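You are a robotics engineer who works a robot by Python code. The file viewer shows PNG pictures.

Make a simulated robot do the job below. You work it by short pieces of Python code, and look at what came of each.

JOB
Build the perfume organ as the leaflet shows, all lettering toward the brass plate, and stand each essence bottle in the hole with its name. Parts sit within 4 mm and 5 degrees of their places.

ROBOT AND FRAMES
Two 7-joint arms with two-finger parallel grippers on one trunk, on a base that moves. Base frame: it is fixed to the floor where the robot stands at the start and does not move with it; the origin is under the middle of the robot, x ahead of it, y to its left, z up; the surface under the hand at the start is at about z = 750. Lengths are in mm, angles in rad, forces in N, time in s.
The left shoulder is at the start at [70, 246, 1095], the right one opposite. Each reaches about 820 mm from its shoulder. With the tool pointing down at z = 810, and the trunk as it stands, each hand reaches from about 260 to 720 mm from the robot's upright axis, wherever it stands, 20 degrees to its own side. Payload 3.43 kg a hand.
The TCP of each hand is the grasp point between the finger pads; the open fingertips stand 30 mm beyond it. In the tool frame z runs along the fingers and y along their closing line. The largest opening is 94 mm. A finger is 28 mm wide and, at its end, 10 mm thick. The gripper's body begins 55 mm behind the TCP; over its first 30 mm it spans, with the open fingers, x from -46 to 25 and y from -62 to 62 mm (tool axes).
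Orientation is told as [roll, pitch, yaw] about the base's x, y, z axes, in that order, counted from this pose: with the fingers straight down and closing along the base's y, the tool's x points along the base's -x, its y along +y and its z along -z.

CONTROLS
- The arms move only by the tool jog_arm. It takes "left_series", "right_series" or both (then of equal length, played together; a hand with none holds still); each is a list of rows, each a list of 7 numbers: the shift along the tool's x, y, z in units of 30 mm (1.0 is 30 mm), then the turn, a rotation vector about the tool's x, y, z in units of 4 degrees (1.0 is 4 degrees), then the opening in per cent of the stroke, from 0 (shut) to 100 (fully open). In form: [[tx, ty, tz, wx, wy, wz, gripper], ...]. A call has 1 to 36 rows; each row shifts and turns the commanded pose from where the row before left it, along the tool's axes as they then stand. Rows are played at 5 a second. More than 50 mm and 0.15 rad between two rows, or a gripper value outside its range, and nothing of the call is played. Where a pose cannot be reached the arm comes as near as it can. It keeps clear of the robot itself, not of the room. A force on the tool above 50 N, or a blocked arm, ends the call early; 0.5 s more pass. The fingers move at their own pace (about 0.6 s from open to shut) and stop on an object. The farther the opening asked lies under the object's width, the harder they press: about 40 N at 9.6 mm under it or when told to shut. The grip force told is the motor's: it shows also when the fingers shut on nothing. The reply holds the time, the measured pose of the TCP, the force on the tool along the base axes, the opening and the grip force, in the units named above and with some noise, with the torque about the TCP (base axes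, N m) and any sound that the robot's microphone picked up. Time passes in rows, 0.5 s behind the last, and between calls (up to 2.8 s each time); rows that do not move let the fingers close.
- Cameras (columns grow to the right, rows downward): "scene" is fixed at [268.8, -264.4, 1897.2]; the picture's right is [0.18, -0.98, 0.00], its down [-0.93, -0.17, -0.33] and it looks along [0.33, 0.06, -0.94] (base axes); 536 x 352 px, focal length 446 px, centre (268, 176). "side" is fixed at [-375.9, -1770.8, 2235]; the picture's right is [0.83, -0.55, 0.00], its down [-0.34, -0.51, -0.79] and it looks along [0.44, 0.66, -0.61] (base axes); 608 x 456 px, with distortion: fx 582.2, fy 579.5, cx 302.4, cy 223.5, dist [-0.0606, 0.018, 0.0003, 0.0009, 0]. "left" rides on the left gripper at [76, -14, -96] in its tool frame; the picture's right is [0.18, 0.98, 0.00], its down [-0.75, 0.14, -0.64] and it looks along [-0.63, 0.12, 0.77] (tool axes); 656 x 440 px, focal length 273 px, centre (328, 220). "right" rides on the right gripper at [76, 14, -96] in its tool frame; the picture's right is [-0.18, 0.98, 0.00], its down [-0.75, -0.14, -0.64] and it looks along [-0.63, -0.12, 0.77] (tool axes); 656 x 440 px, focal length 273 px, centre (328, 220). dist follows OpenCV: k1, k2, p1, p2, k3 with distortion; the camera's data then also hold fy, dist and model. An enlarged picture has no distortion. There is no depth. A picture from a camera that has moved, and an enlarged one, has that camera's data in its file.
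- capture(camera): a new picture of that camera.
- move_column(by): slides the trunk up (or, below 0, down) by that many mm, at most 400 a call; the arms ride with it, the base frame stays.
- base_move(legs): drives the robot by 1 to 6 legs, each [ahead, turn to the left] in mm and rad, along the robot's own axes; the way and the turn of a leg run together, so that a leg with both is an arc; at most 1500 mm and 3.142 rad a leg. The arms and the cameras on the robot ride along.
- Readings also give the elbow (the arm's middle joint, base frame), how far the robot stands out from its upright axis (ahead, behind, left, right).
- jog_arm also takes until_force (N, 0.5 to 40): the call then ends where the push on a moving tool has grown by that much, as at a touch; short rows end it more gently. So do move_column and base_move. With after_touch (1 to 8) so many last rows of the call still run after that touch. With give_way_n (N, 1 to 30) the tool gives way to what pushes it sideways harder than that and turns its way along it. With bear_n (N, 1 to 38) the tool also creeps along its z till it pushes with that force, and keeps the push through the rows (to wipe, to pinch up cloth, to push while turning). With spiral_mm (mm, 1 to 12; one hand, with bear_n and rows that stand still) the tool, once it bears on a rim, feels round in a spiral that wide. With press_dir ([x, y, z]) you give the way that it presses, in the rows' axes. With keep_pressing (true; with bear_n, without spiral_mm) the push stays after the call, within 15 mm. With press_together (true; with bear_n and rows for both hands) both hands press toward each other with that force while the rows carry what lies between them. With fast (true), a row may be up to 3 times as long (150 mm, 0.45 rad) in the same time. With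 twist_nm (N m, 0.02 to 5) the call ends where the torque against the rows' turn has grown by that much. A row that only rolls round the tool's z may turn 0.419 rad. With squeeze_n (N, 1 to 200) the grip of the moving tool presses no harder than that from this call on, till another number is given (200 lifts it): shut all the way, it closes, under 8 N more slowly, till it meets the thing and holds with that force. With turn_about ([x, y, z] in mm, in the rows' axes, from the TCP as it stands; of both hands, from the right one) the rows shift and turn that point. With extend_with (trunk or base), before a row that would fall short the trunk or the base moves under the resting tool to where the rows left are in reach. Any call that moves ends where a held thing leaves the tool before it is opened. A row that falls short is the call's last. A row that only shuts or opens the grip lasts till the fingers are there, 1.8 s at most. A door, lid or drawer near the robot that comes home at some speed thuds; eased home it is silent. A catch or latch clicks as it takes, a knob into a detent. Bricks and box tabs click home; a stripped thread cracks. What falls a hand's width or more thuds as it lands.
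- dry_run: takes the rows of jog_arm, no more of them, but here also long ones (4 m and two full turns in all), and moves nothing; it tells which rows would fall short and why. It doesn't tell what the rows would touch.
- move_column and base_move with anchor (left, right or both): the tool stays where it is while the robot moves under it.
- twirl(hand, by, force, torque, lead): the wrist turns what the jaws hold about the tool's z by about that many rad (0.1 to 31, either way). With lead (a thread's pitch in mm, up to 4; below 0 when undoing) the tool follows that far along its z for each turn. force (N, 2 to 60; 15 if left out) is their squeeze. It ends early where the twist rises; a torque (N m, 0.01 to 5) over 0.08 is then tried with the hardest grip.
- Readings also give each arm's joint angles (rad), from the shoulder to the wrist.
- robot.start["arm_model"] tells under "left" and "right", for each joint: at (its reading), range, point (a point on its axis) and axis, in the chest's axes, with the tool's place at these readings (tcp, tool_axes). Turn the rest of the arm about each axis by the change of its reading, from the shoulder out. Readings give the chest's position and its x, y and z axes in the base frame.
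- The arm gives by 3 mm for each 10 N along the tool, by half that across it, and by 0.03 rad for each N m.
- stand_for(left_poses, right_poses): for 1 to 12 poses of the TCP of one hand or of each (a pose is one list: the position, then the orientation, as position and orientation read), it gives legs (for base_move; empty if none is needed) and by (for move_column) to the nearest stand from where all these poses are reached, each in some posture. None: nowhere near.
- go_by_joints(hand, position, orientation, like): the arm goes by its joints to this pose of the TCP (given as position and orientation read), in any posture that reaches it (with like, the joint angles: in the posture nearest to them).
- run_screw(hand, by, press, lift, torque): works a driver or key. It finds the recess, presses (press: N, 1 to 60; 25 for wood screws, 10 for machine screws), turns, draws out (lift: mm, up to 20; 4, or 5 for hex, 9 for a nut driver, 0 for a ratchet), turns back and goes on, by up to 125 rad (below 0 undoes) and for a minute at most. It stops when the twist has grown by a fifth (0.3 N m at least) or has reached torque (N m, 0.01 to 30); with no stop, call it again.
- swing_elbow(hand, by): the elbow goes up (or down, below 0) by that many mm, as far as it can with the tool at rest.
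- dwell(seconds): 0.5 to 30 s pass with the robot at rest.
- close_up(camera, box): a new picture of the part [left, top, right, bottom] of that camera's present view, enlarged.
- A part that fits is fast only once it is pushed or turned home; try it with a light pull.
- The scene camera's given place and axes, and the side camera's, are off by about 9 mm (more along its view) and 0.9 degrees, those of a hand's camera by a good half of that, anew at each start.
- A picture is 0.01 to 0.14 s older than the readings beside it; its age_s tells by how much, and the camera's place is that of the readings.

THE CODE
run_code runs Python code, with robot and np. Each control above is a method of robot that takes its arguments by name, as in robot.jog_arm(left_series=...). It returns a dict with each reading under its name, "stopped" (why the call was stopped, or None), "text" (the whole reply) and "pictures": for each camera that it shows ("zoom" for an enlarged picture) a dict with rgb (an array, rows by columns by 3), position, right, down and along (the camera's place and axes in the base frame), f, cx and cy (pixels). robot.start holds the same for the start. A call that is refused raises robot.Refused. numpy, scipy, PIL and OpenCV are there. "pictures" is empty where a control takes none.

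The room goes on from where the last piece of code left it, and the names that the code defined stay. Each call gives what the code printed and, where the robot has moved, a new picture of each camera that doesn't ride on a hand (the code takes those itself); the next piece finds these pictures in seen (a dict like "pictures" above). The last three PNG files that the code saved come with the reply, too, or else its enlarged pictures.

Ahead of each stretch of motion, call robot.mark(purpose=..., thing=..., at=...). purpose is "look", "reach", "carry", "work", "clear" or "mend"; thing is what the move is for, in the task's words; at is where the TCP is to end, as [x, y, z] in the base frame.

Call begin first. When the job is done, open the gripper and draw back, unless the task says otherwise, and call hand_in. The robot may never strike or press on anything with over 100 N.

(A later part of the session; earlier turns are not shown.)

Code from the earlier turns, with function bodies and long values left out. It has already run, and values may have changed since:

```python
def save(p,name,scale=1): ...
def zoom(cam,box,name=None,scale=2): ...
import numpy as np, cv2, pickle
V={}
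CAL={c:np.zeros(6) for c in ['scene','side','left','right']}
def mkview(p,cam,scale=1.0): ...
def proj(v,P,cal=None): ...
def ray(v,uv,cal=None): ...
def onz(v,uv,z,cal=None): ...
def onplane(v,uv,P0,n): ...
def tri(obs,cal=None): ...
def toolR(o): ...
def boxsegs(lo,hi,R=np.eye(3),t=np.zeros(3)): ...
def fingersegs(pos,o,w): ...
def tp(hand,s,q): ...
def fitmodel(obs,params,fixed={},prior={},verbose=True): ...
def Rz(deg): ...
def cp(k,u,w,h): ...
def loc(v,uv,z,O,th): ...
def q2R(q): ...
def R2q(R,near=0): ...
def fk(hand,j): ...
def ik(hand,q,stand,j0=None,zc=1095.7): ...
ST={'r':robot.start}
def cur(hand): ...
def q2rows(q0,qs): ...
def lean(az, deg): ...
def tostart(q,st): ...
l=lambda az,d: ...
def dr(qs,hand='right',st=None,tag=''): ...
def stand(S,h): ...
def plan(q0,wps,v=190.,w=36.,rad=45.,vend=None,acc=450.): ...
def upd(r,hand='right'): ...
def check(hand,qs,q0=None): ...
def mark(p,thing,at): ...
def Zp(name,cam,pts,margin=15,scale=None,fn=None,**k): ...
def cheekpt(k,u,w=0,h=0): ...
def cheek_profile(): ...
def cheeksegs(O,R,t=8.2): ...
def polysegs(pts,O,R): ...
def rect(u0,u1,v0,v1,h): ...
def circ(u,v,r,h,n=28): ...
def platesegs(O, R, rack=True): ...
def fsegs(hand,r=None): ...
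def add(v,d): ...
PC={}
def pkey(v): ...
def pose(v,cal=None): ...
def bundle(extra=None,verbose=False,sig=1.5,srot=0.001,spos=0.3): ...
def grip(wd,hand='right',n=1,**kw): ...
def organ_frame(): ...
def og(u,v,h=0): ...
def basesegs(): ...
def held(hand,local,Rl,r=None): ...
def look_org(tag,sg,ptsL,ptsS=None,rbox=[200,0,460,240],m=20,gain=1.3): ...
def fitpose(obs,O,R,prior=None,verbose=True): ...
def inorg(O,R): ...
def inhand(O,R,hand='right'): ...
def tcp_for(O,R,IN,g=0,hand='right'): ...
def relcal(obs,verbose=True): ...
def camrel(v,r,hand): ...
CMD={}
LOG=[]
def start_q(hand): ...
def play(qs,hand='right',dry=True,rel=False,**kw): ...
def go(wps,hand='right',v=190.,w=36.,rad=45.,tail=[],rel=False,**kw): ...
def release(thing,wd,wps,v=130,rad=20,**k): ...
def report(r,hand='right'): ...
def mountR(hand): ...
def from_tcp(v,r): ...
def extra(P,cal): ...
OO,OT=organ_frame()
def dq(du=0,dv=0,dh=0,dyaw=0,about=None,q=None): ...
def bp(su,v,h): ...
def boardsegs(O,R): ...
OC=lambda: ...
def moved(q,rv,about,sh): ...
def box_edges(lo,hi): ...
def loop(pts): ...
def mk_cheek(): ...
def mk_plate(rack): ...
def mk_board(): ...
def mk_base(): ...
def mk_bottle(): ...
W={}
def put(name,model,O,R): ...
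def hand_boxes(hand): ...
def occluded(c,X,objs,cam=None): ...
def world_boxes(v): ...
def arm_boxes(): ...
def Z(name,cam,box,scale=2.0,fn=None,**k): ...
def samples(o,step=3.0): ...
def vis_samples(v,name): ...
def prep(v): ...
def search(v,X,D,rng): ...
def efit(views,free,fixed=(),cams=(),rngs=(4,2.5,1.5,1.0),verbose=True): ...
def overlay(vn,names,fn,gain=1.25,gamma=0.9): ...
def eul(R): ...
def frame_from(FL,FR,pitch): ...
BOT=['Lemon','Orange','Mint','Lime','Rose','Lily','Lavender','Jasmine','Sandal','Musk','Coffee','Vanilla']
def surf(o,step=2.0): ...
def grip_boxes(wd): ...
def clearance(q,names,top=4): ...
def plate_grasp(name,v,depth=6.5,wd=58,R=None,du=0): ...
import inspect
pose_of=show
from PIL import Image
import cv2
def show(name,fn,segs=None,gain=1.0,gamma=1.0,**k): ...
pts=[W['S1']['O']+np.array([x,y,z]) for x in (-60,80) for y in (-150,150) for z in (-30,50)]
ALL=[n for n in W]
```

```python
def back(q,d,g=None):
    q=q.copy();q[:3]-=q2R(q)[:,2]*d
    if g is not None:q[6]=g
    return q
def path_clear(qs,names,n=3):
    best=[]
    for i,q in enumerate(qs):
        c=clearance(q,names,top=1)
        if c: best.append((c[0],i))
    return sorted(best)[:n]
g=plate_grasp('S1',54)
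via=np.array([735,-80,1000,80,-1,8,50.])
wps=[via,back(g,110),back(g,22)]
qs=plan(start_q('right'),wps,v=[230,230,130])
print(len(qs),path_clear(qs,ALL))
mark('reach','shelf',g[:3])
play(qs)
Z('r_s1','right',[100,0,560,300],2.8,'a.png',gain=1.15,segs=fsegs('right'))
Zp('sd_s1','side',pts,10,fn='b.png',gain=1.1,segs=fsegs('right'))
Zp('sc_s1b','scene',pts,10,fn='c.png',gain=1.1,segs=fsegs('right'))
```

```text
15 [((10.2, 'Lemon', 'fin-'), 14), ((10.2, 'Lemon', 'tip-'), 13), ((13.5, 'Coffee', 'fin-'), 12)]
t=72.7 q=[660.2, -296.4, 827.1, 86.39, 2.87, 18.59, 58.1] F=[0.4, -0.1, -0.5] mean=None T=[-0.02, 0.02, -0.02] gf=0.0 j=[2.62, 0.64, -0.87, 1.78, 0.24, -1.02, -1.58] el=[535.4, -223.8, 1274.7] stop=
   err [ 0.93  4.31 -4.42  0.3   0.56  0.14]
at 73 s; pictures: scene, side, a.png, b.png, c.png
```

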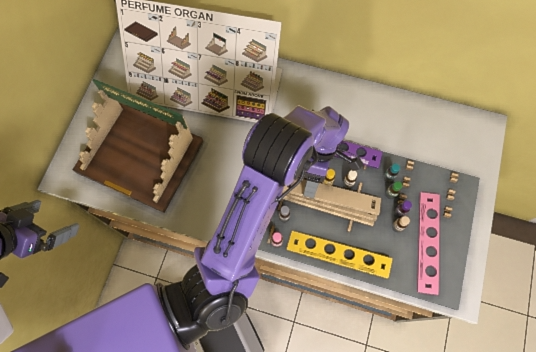

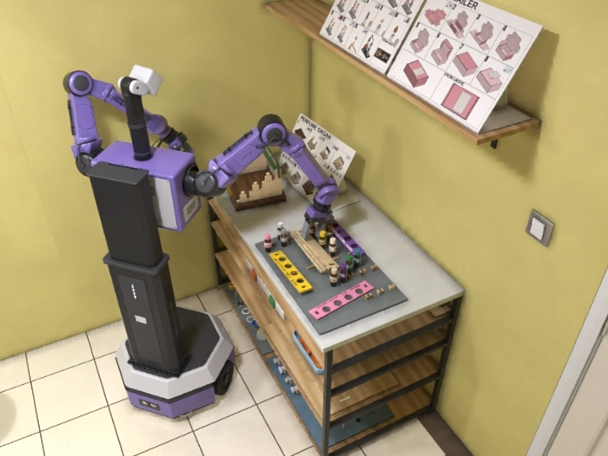

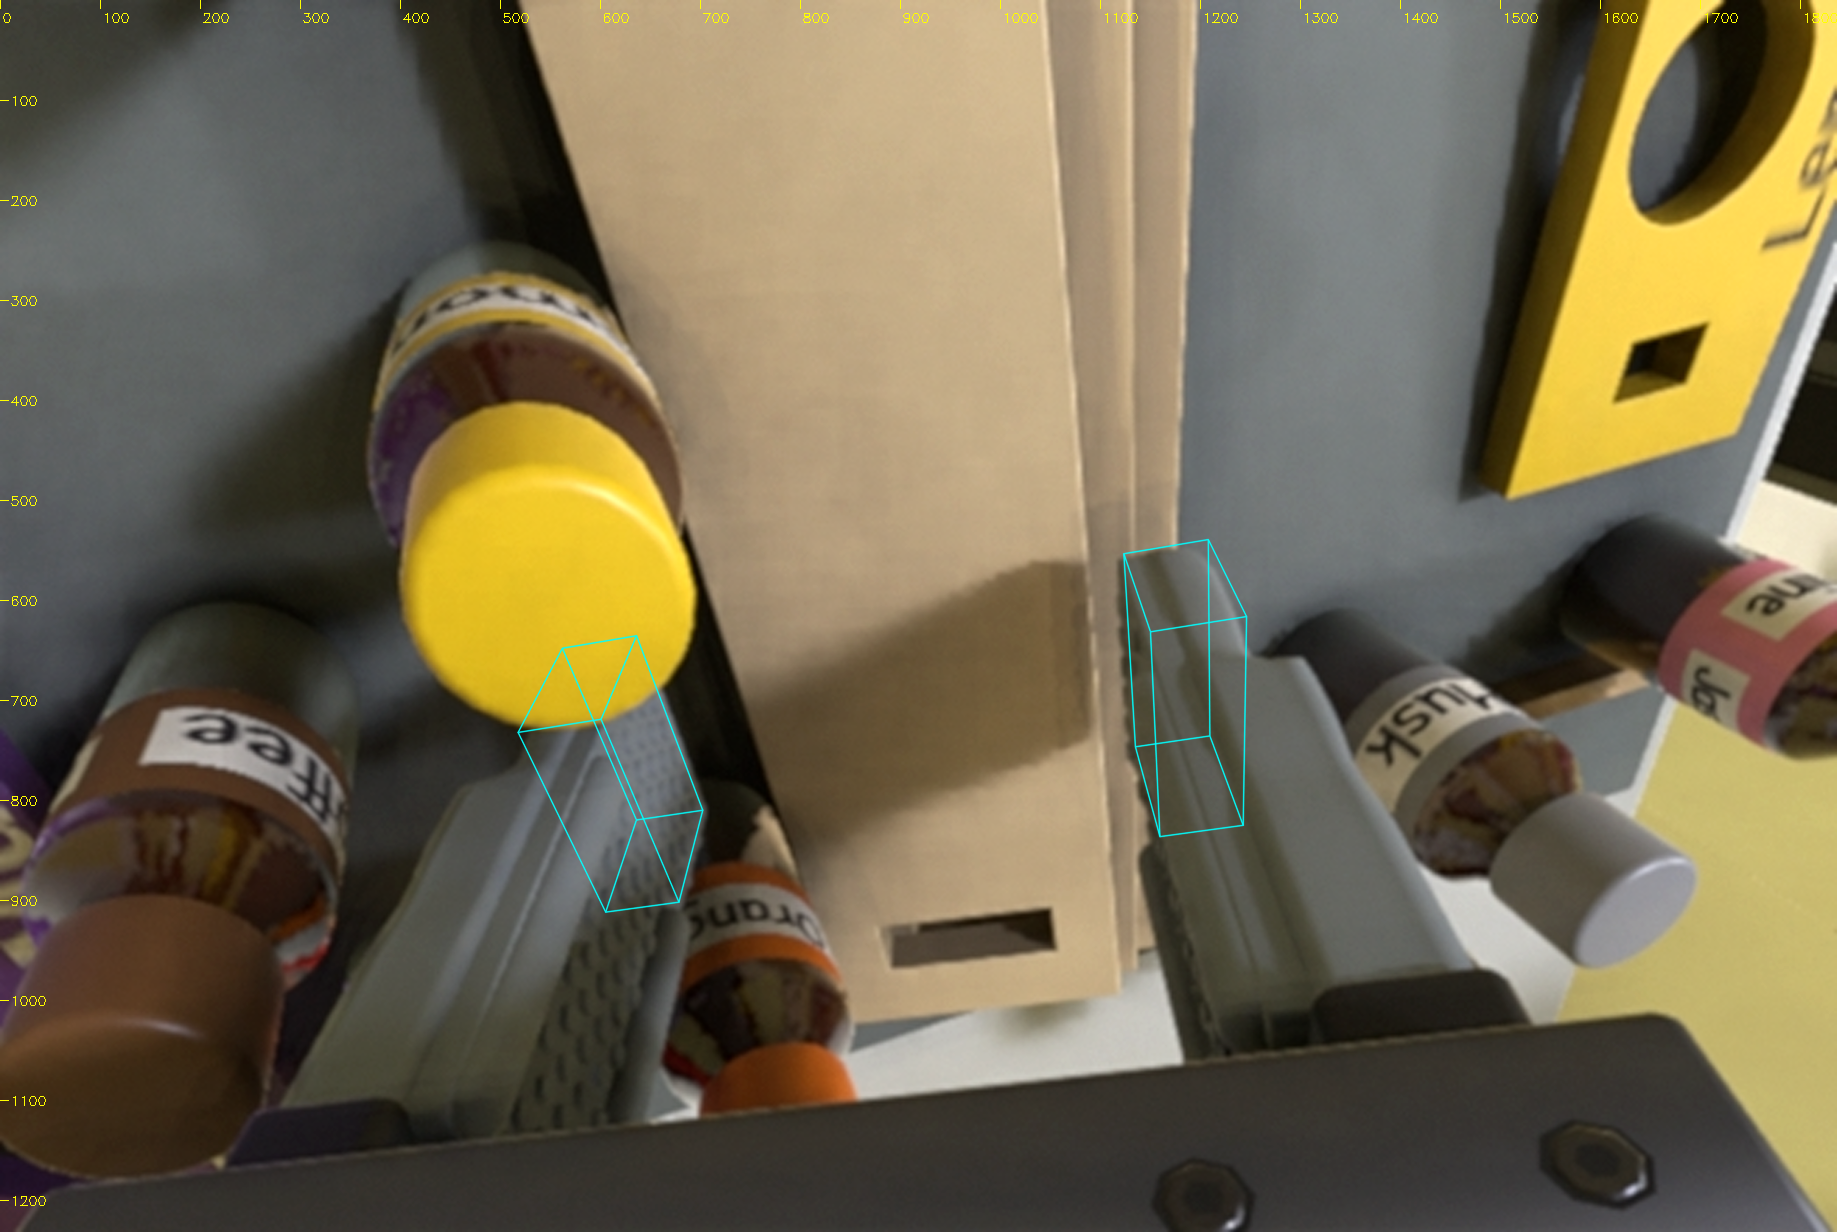

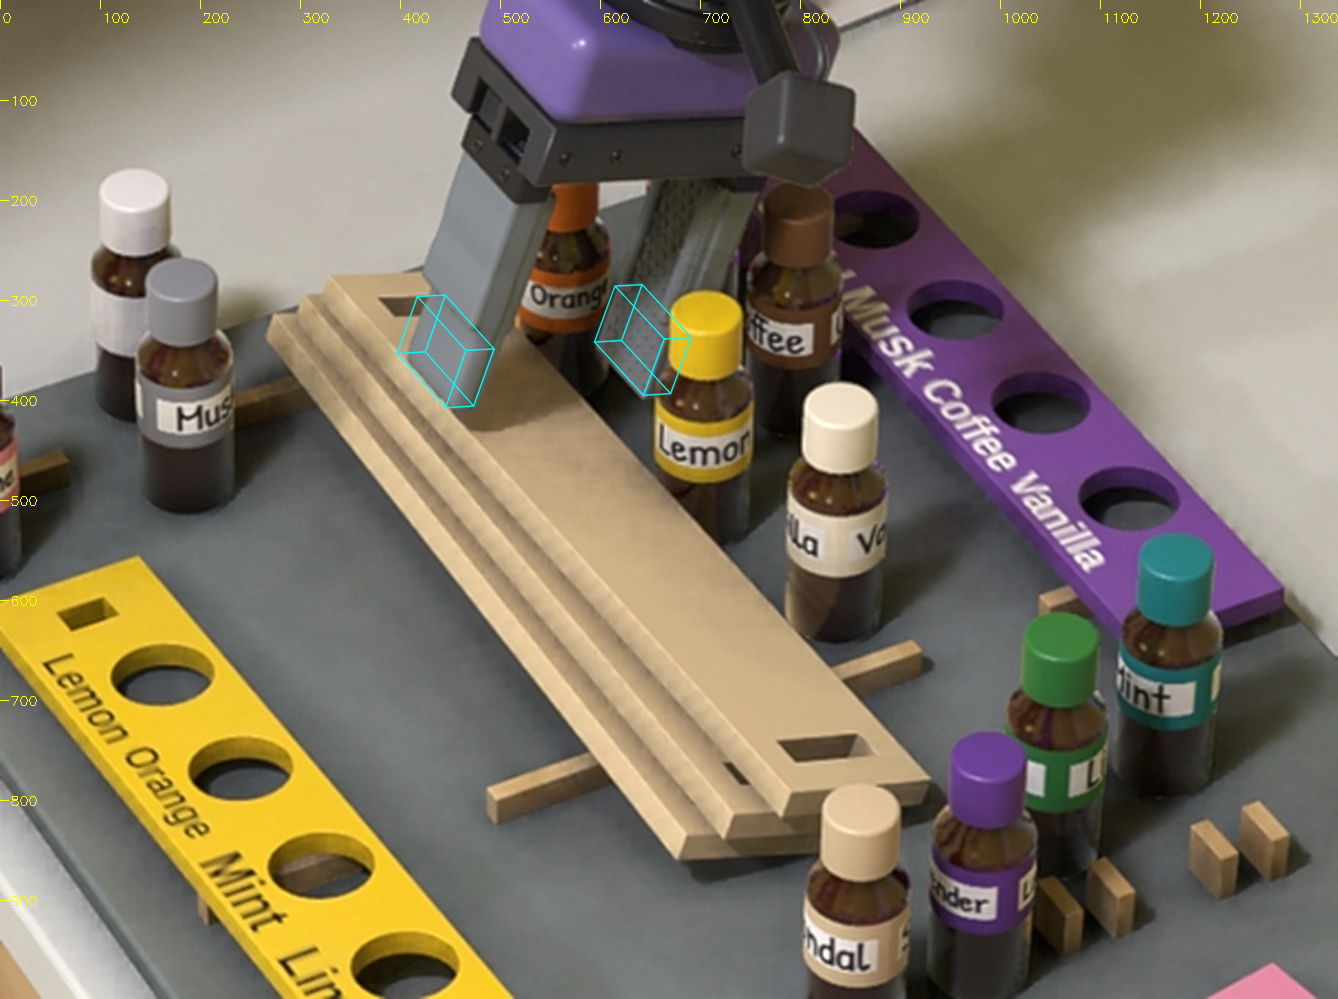

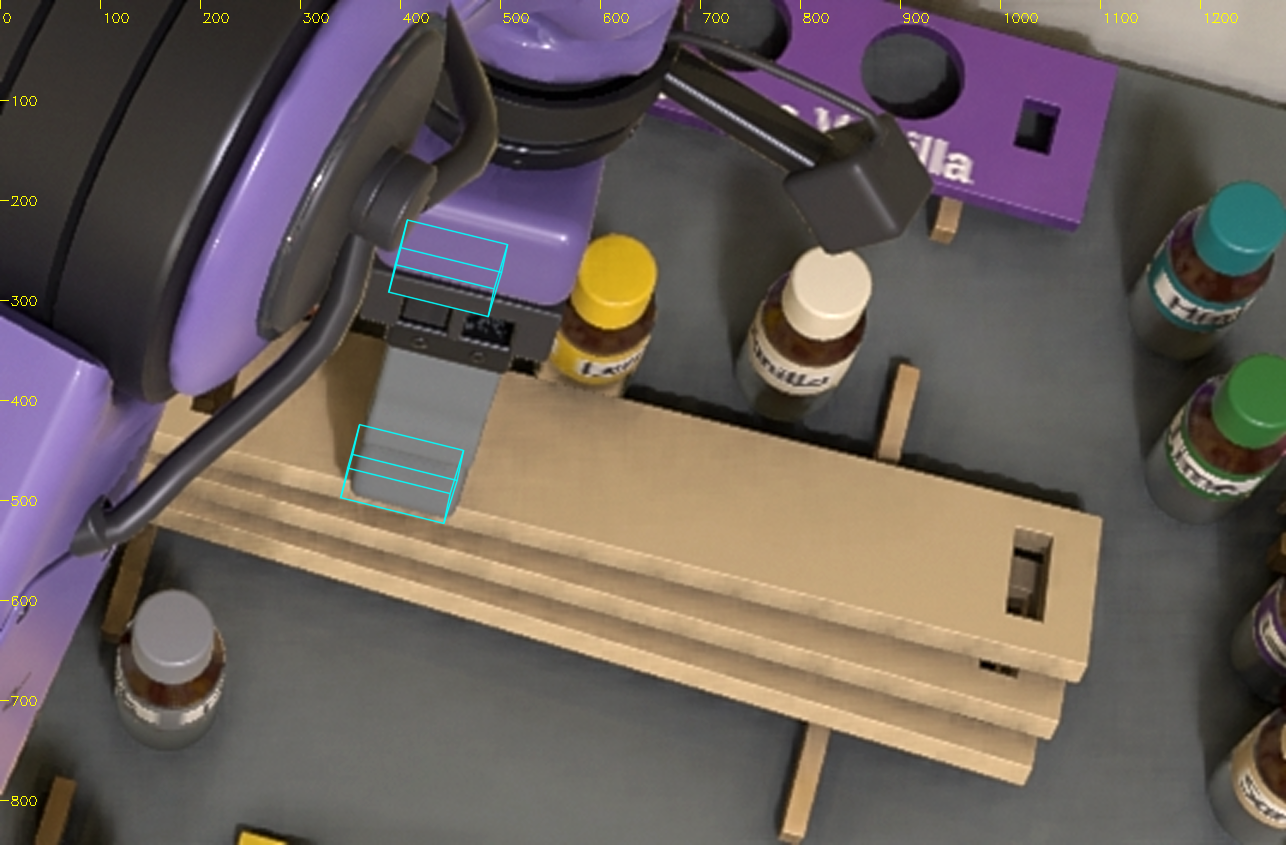

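```python
print(CMD.keys(), CMD['right'], type(CMD['right']))
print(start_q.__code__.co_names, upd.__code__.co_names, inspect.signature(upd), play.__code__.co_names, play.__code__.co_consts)
Z('r_s1f','right',[0,0,656,440],2.0)
for n in ('S1','S2','S3'): print(n,W[n]['O'].round(1),eul(W[n]['R']))
efit(['r_s1f','sd_s1','sc_s1b','sc_s1'],{'S1':[1,1,1,1.5,1.5,1.5],'S2':[1,1,1,1.5,1.5,1.5],'S3':[1,1,1,1.5,1.5,1.5]},fixed=('yellow','Lemon','Coffee','Musk','Jasmine','Orange','purple'),cams=('r_s1f',))
for n in ('S1','S2','S3'): print(n,W[n]['O'].round(1),eul(W[n]['R']))
overlay('r_s1f',['S1','S2','S3','yellow','Lemon','Coffee','Musk'],'a.png')
print(plate_grasp('S1',54).round(1), cur('right').round(1))
```

```text
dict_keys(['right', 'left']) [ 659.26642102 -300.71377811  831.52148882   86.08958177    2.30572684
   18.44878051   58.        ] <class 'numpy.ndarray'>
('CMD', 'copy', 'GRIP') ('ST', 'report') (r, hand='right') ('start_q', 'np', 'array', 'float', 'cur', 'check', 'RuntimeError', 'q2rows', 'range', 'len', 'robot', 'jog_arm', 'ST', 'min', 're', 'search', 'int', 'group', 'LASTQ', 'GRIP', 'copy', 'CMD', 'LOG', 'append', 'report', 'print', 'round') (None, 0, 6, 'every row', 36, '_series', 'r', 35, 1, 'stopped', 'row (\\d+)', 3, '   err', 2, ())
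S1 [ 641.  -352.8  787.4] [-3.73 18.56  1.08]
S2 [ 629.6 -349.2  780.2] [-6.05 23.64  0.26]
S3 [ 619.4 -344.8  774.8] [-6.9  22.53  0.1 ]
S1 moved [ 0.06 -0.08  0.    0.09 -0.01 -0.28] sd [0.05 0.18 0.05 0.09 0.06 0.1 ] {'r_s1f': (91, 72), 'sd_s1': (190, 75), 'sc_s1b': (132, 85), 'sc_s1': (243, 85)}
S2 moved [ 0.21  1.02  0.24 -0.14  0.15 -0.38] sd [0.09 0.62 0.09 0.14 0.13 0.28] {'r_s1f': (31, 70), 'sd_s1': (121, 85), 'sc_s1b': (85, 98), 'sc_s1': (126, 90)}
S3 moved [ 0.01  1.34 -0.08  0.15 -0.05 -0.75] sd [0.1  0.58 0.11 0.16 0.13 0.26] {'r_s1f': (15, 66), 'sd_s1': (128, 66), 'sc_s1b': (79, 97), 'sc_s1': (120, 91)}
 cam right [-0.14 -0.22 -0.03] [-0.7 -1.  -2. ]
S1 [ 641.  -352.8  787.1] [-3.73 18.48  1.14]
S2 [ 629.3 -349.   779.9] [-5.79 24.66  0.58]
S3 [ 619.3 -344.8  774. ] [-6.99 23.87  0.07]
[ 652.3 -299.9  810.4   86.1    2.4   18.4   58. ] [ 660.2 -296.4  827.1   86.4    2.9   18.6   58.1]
at 73 s; pictures: a.png
```

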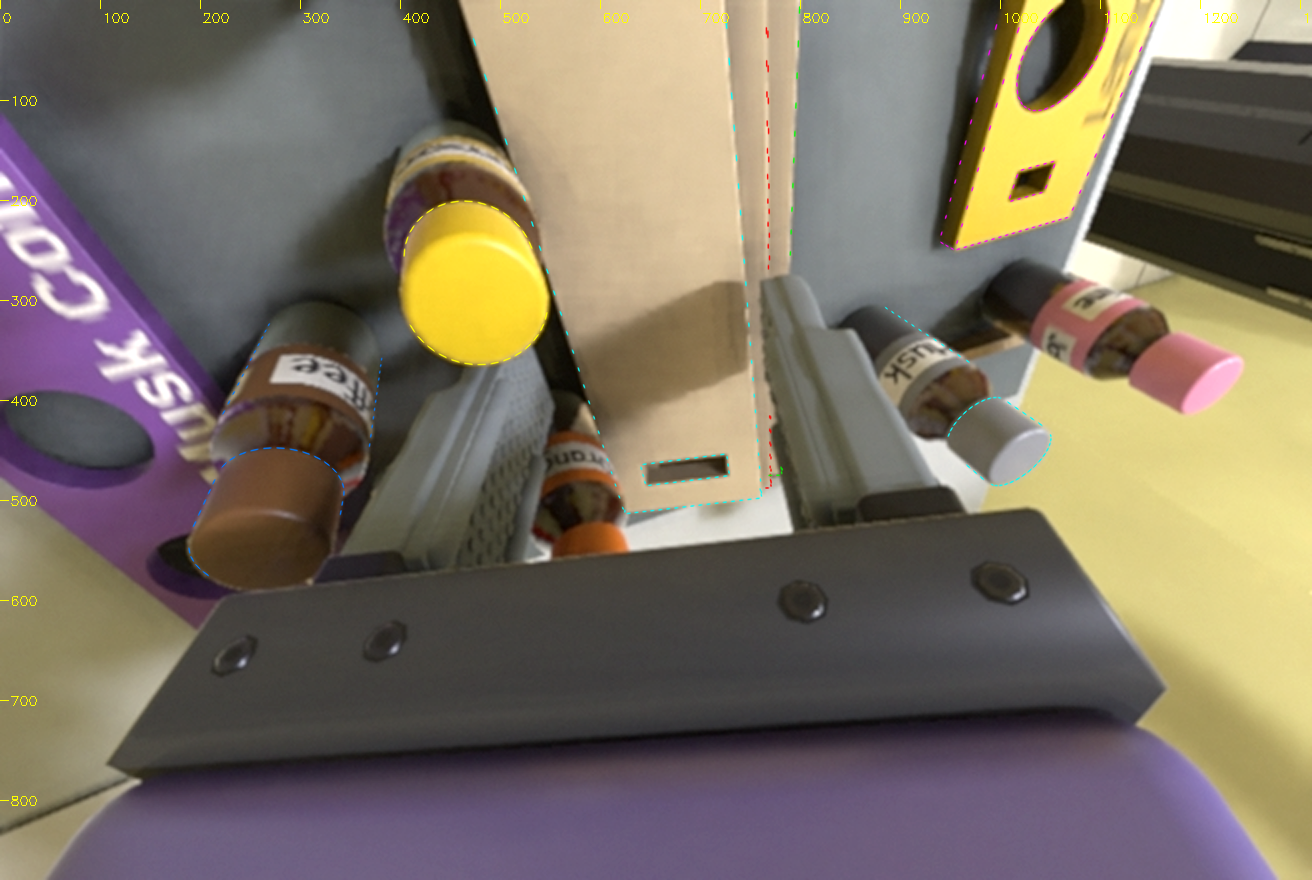

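```python
def hand_true(vn,hand='right',r=None):
    r=r or ST['r'];v=V[vn];k=pkey(v)
    R1,p1=pose(v);R0,p0=pose(v,{**CAL,**{kk:vv for kk,vv in PC.items() if kk!=k}})
    D=R1@R0.T
    Rt=D@toolR(r[hand+'_orientation']);pt=p1+D@(np.array(r[hand+'_position'])-p0)
    return np.array([*pt,*R2q(Rt,cur(hand)[3]),r[hand+'_grip_width']])
print(hand_true('r_s1f').round(2),cur('right').round(2),CMD['right'].round(2))
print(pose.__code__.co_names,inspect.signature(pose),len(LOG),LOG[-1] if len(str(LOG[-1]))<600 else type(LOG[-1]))
```

```text
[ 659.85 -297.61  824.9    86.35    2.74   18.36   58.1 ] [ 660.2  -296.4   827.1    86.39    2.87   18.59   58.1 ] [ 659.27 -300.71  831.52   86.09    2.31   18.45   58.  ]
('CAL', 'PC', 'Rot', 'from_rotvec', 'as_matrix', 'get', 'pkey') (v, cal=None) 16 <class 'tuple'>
at 73 s; pictures: none, as the robot has not moved
```

```python
CMD['right']=np.array([660.1,-297.6,825.6,86.3,2.8,18.4,58.])
g=plate_grasp('S1',54.5,depth=6.5,du=-0.4)
go([g],v=60,until_force=6)
grip(0)
Z('r_s1g','right',[0,0,656,440],2.0,'a.png',gain=1.1)
Zp('sd_s1g','side',pts,10,fn='b.png',gain=1.1,segs=fsegs('right'))
```

```text
t=74.0 q=[652.9, -301.4, 811.5, 85.66, 2.5, 18.31, 58.1] F=[-0.3, 0.3, -1.8] mean=None T=[-0.02, 0.02, -0.01] gf=0.1 j=[2.59, 0.66, -0.86, 1.8, 0.22, -0.96, -1.59] el=[540.2, -227.7, 1269.5] stop=
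   err [ 0.96 -2.06  0.92 -0.42  0.14 -0.05]
t=75.0 q=[652.6, -301.8, 811.6, 85.72, 2.48, 18.31, 48.9] F=[0.7, 1.2, 0.8] mean=[-0.01, 0.13, -0.07] T=[-0.05, -0.01, 0.03] gf=40.1 j=[2.59, 0.66, -0.86, 1.8, 0.22, -0.96, -1.6] el=[540.2, -227.7, 1269.5] stop=
at 75 s; pictures: scene, side, a.png, b.png
```

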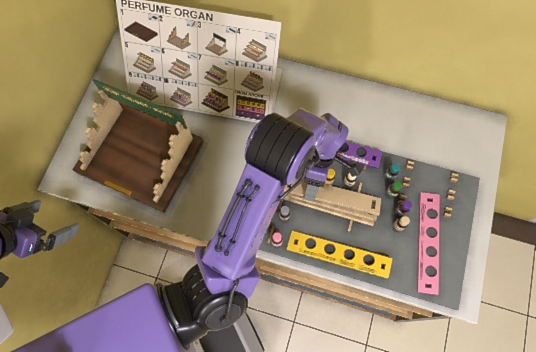

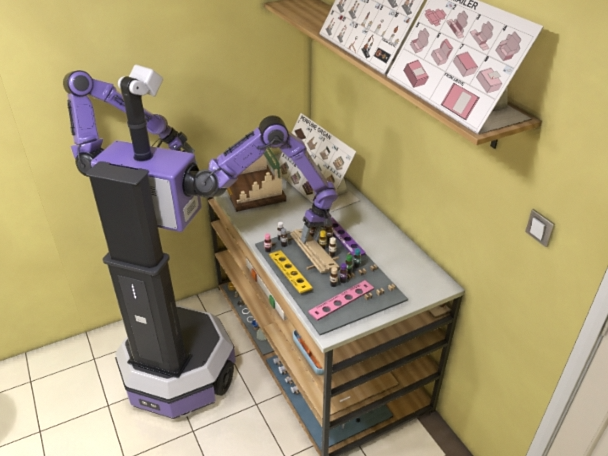

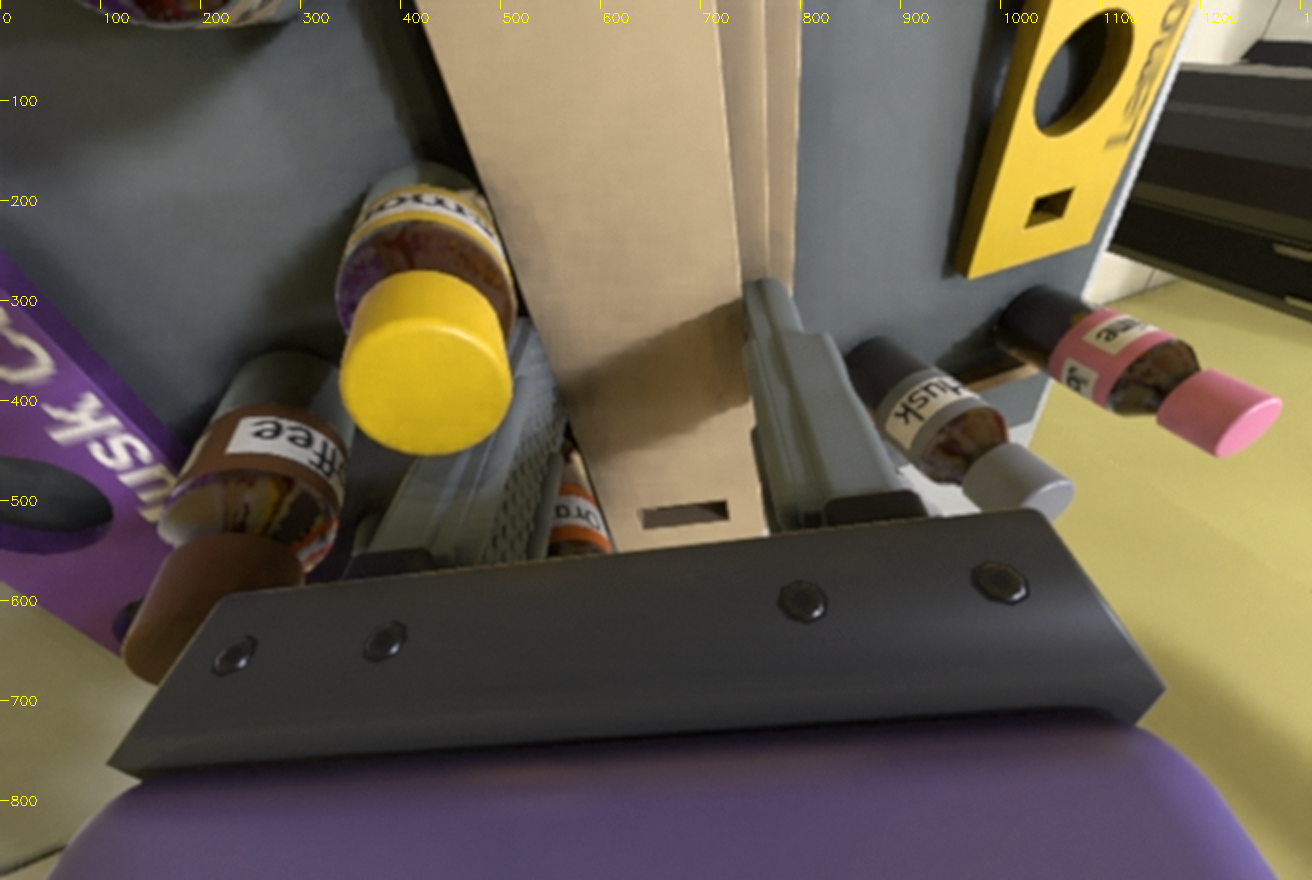

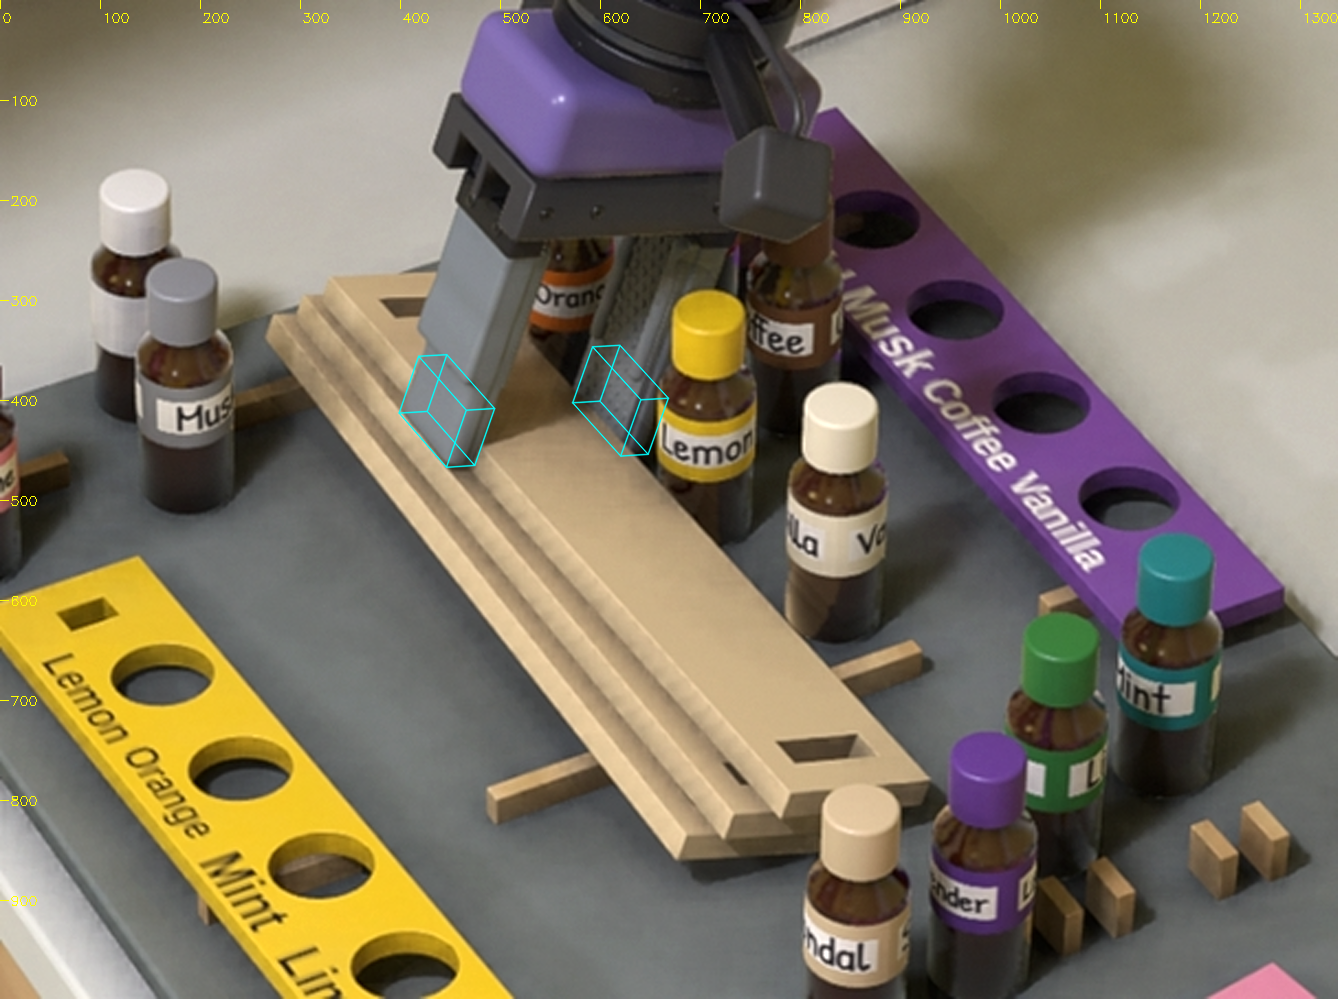

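```python
Zp('sc_s1g','scene',pts,10)
efit(['r_s1g','sd_s1g','sc_s1g'],{'S1':[1,1,1,1.5,1.5,1.5],'Lemon':[.01,.01,.01,2,2,.3]},fixed=('yellow','Coffee','Musk','Jasmine','Orange','purple','S2','S3'),cams=('r_s1g',))
ht=hand_true('r_s1g');print(ht.round(2),cur('right').round(2),CMD['right'].round(2))
def IN_from(name,q): 
    Rt=q2R(q);return Rt.T@(W[name]['O']-q[:3]),Rt.T@W[name]['R']
IN=IN_from('S1',ht);print(IN[0].round(2),IN[1].round(3))
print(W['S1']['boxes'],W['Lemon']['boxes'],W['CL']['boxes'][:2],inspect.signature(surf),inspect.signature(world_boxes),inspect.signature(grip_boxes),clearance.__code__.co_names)
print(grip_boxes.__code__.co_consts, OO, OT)
```

```text
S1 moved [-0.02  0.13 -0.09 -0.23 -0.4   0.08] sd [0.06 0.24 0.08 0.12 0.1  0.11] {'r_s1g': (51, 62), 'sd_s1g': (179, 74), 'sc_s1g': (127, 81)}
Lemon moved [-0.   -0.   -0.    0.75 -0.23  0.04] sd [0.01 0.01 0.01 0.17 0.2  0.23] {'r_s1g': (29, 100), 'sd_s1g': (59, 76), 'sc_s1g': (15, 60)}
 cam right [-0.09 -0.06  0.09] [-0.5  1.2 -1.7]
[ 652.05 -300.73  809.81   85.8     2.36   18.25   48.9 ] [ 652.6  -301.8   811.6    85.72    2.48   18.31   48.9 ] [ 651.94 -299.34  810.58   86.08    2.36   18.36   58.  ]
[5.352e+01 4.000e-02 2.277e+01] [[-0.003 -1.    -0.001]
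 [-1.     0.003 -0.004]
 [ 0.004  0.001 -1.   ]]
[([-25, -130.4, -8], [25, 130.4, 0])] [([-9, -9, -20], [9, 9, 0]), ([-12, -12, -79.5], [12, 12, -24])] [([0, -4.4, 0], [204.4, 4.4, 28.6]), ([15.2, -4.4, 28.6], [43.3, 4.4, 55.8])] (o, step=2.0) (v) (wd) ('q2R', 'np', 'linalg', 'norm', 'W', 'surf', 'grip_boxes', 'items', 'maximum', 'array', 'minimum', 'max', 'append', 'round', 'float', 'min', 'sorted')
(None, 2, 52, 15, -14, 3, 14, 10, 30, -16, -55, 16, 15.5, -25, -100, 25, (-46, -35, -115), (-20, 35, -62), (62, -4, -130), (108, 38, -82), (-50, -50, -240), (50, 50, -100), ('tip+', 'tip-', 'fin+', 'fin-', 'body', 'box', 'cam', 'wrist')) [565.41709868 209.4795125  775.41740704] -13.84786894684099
at 75 s; pictures: 383_zoom.png
```

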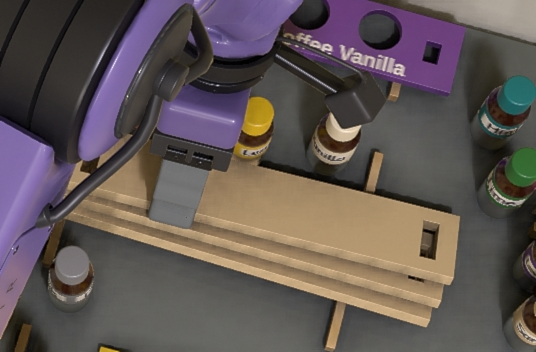

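```python
def objpts(n):
    o=W[n]
    if n in BOT:
        a=np.linspace(0,2*np.pi,36,endpoint=False);P=[]
        for z in np.arange(0,-80,-3.):
            r=10.6 if z>-18 else (10.6+3.4*min(1,(-18-z)/8))
            P.append(np.c_[r*np.cos(a),r*np.sin(a),np.full(36,z)])
        P.append(np.c_[5*np.cos(a),5*np.sin(a),np.zeros(36)])
        P=np.vstack(P)
    else:
        P=[]
        for lo,hi in o['boxes']:
            ax=[np.linspace(lo[i],hi[i],max(2,int((hi[i]-lo[i])/3)+1)) for i in range(3)]
            G=np.stack(np.meshgrid(*ax,indexing='ij'),-1).reshape(-1,3)
            m=np.zeros(len(G),bool)
            for i in range(3): m|=(G[:,i]==ax[i][0])|(G[:,i]==ax[i][-1])
            P.append(G[m])
        P=np.vstack(P)
    return o['O']+P@o['R'].T
def held_clear(qs,name,IN,names=None,n=4):
    names=[k for k in (names or W) if k!=name];PT={k:objpts(k) for k in names};out={}
    bx=W[name]['boxes'] if name not in BOT else [([-14,-14,-79.4],[14,14,-20]),([-10.6,-10.6,-20],[10.6,10.6,0])]
    for i,q in enumerate(qs):
        Rt=q2R(q);O=q[:3]+Rt@IN[0];R=Rt@IN[1]
        for k,P in PT.items():
            if np.linalg.norm(W[k]['O']-O)>420: continue
            L=(P-O)@R;dm=1e9
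            for lo,hi in bx:
                if name in BOT:
                    d=np.c_[np.hypot(L[:,0],L[:,1])-hi[0],np.maximum(lo[2]-L[:,2],L[:,2]-hi[2])]
                else: d=np.maximum(np.array(lo)-L,L-np.array(hi))
                dd=np.linalg.norm(np.maximum(d,0),axis=1)+np.minimum(d.max(1),0);dm=min(dm,dd.min())
            if k not in out or dm<out[k][0]: out[k]=(round(float(dm),1),i)
    return sorted([(v[0],k,v[1]) for k,v in out.items()])[:n]
def tier(k,h): return og(29.25+58.5*k,0,12.3+34.8*k+h)   # h above the step
RO=Rz(OT)
CMD['right']=(0.5*CMD['right']+0.5*ht);CMD['right'][6]=0
q0=start_q('right')
hov=tcp_for(tier(0,41.8+8+8),RO,IN)
a=q0.copy();a[:3]+=[-8,0,24]
b=a.copy();b[:3]=[650,-298,915];b[4:6]*=0.55
c=np.array([680,-80,965,80,0,2,0.])
d=hov.copy();d[:3]+=[8,-15,70]
wps=[a,b,c,d,hov]
qs=plan(q0,wps,v=[70,170,230,230,130])
print(hov.round(1),len(qs));print(held_clear(qs[1:],'S1',IN,n=6));print(path_clear(qs[1:],[n for n in W if n!='S1']))
print(check('right',qs))
```

```text
[ 6.067e+02  2.544e+02  8.683e+02  7.600e+01 -0.000e+00 -2.000e-01
  0.000e+00] 20
[(6.5, 'Orange', 0), (6.8, 'Lemon', 0), (7.9, 'CL', 18), (8.0, 'CR', 18), (16.8, 'Vanilla', 0), (17.9, 'board', 9)]
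[((18.6, 'Lemon', 'fin-'), 0), ((28.8, 'Lemon', 'fin-'), 1), ((29.1, 'CR', 'tip-'), 11)]
every row is in reach
at 75 s; pictures: scene, side
```

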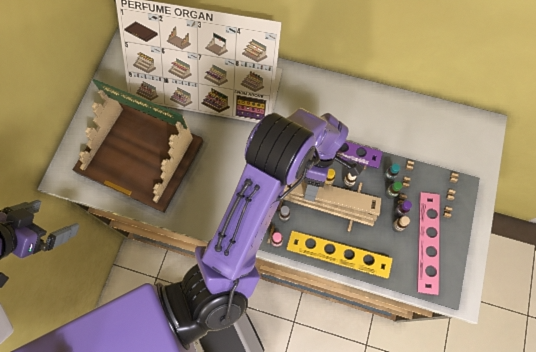

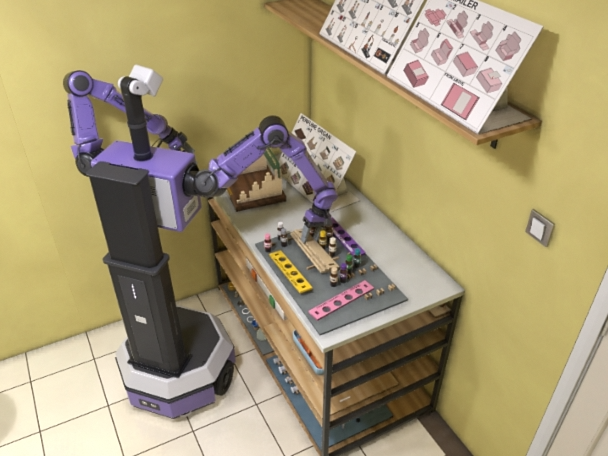

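```python
np.set_printoptions(suppress=True,linewidth=160)
c=np.array([670,-80,968,80,0,2,0.])
qs=plan(q0,[a,b,c,d,hov],v=[70,170,230,230,130])
print(held_clear(qs[1:],'S1',IN,n=6))
mark('carry','shelf',tcp_for(tier(0,8),RO,IN)[:3])
play(qs)
def org_look(tag,name,k,fn=True):
    O,R=held('right',*IN);put_pose(name,O,R)
    P=[og(u,v,h) for u in (-10,200) for v in (-140,140) for h in (0,130)]
    Zp('l'+tag,'left',P,10,gain=1.3);Zp('sd'+tag,'side',P,10,gain=1.1);Zp('sc'+tag,'scene',P,10,gain=1.1)
    Z('r'+tag,'right',[0,0,656,440],2.0)
    return ['l'+tag,'sd'+tag,'sc'+tag,'r'+tag]
def put_pose(n,O,R): W[n]['O']=np.array(O,float);W[n]['R']=np.array(R,float)
vs=org_look('_h1','S1',0)
pose_of('S1')
efit(vs,{'S1':[1,1,1,2,2,2]},fixed=('base','CL','CR','board'),cams=(vs[0],vs[3]))
pose_of('S1')
overlay(vs[0],['S1','CL','CR','base'],'a.png');overlay(vs[1],['S1','CL','CR','base'],'b.png');overlay(vs[3],['S1','CL','CR','base'],'c.png')
```

```text
[(6.5, 'Orange', 0), (6.8, 'Lemon', 0), (7.9, 'CL', 18), (8.0, 'CR', 18), (16.8, 'Vanilla', 0), (22.1, 'S2', 0)]
t=79.5 q=[607.1, 257.5, 869.3, 75.86, -0.01, -0.06, 48.9] F=[-0.4, 0.2, -1.3] mean=None T=[0.08, -0.02, 0.0] gf=40.2 j=[2.32, -0.22, 0.2, 1.48, 0.24, -0.95, -0.11] el=[455.2, 40.9, 1265.7] stop=
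   err [ 0.35  3.1   0.98 -0.1   0.01  0.19]
S1 (array([28.68,  3.09, 71.11]), array([-0.03,  0.19, -0.1 ]))
S1 moved [-0.21 -0.34  0.1   0.91  1.17 -1.96] sd [0.05 0.2  0.06 0.1  0.12 0.12] {'l_h1': (204, 91), 'sd_h1': (169, 86), 'sc_h1': (30, 53), 'r_h1': (44, 68)}
 cam right [-0.01 -0.12  0.2 ] [ 0.7  0.4 -2.5]
 cam left [0.11 0.13 0.17] [1.7 1.1 1. ]
S1 (array([29.59,  4.26, 69.15]), array([-0.25, -0.15,  0.  ]))
at 79 s; pictures: scene, side, a.png, b.png, c.png
```

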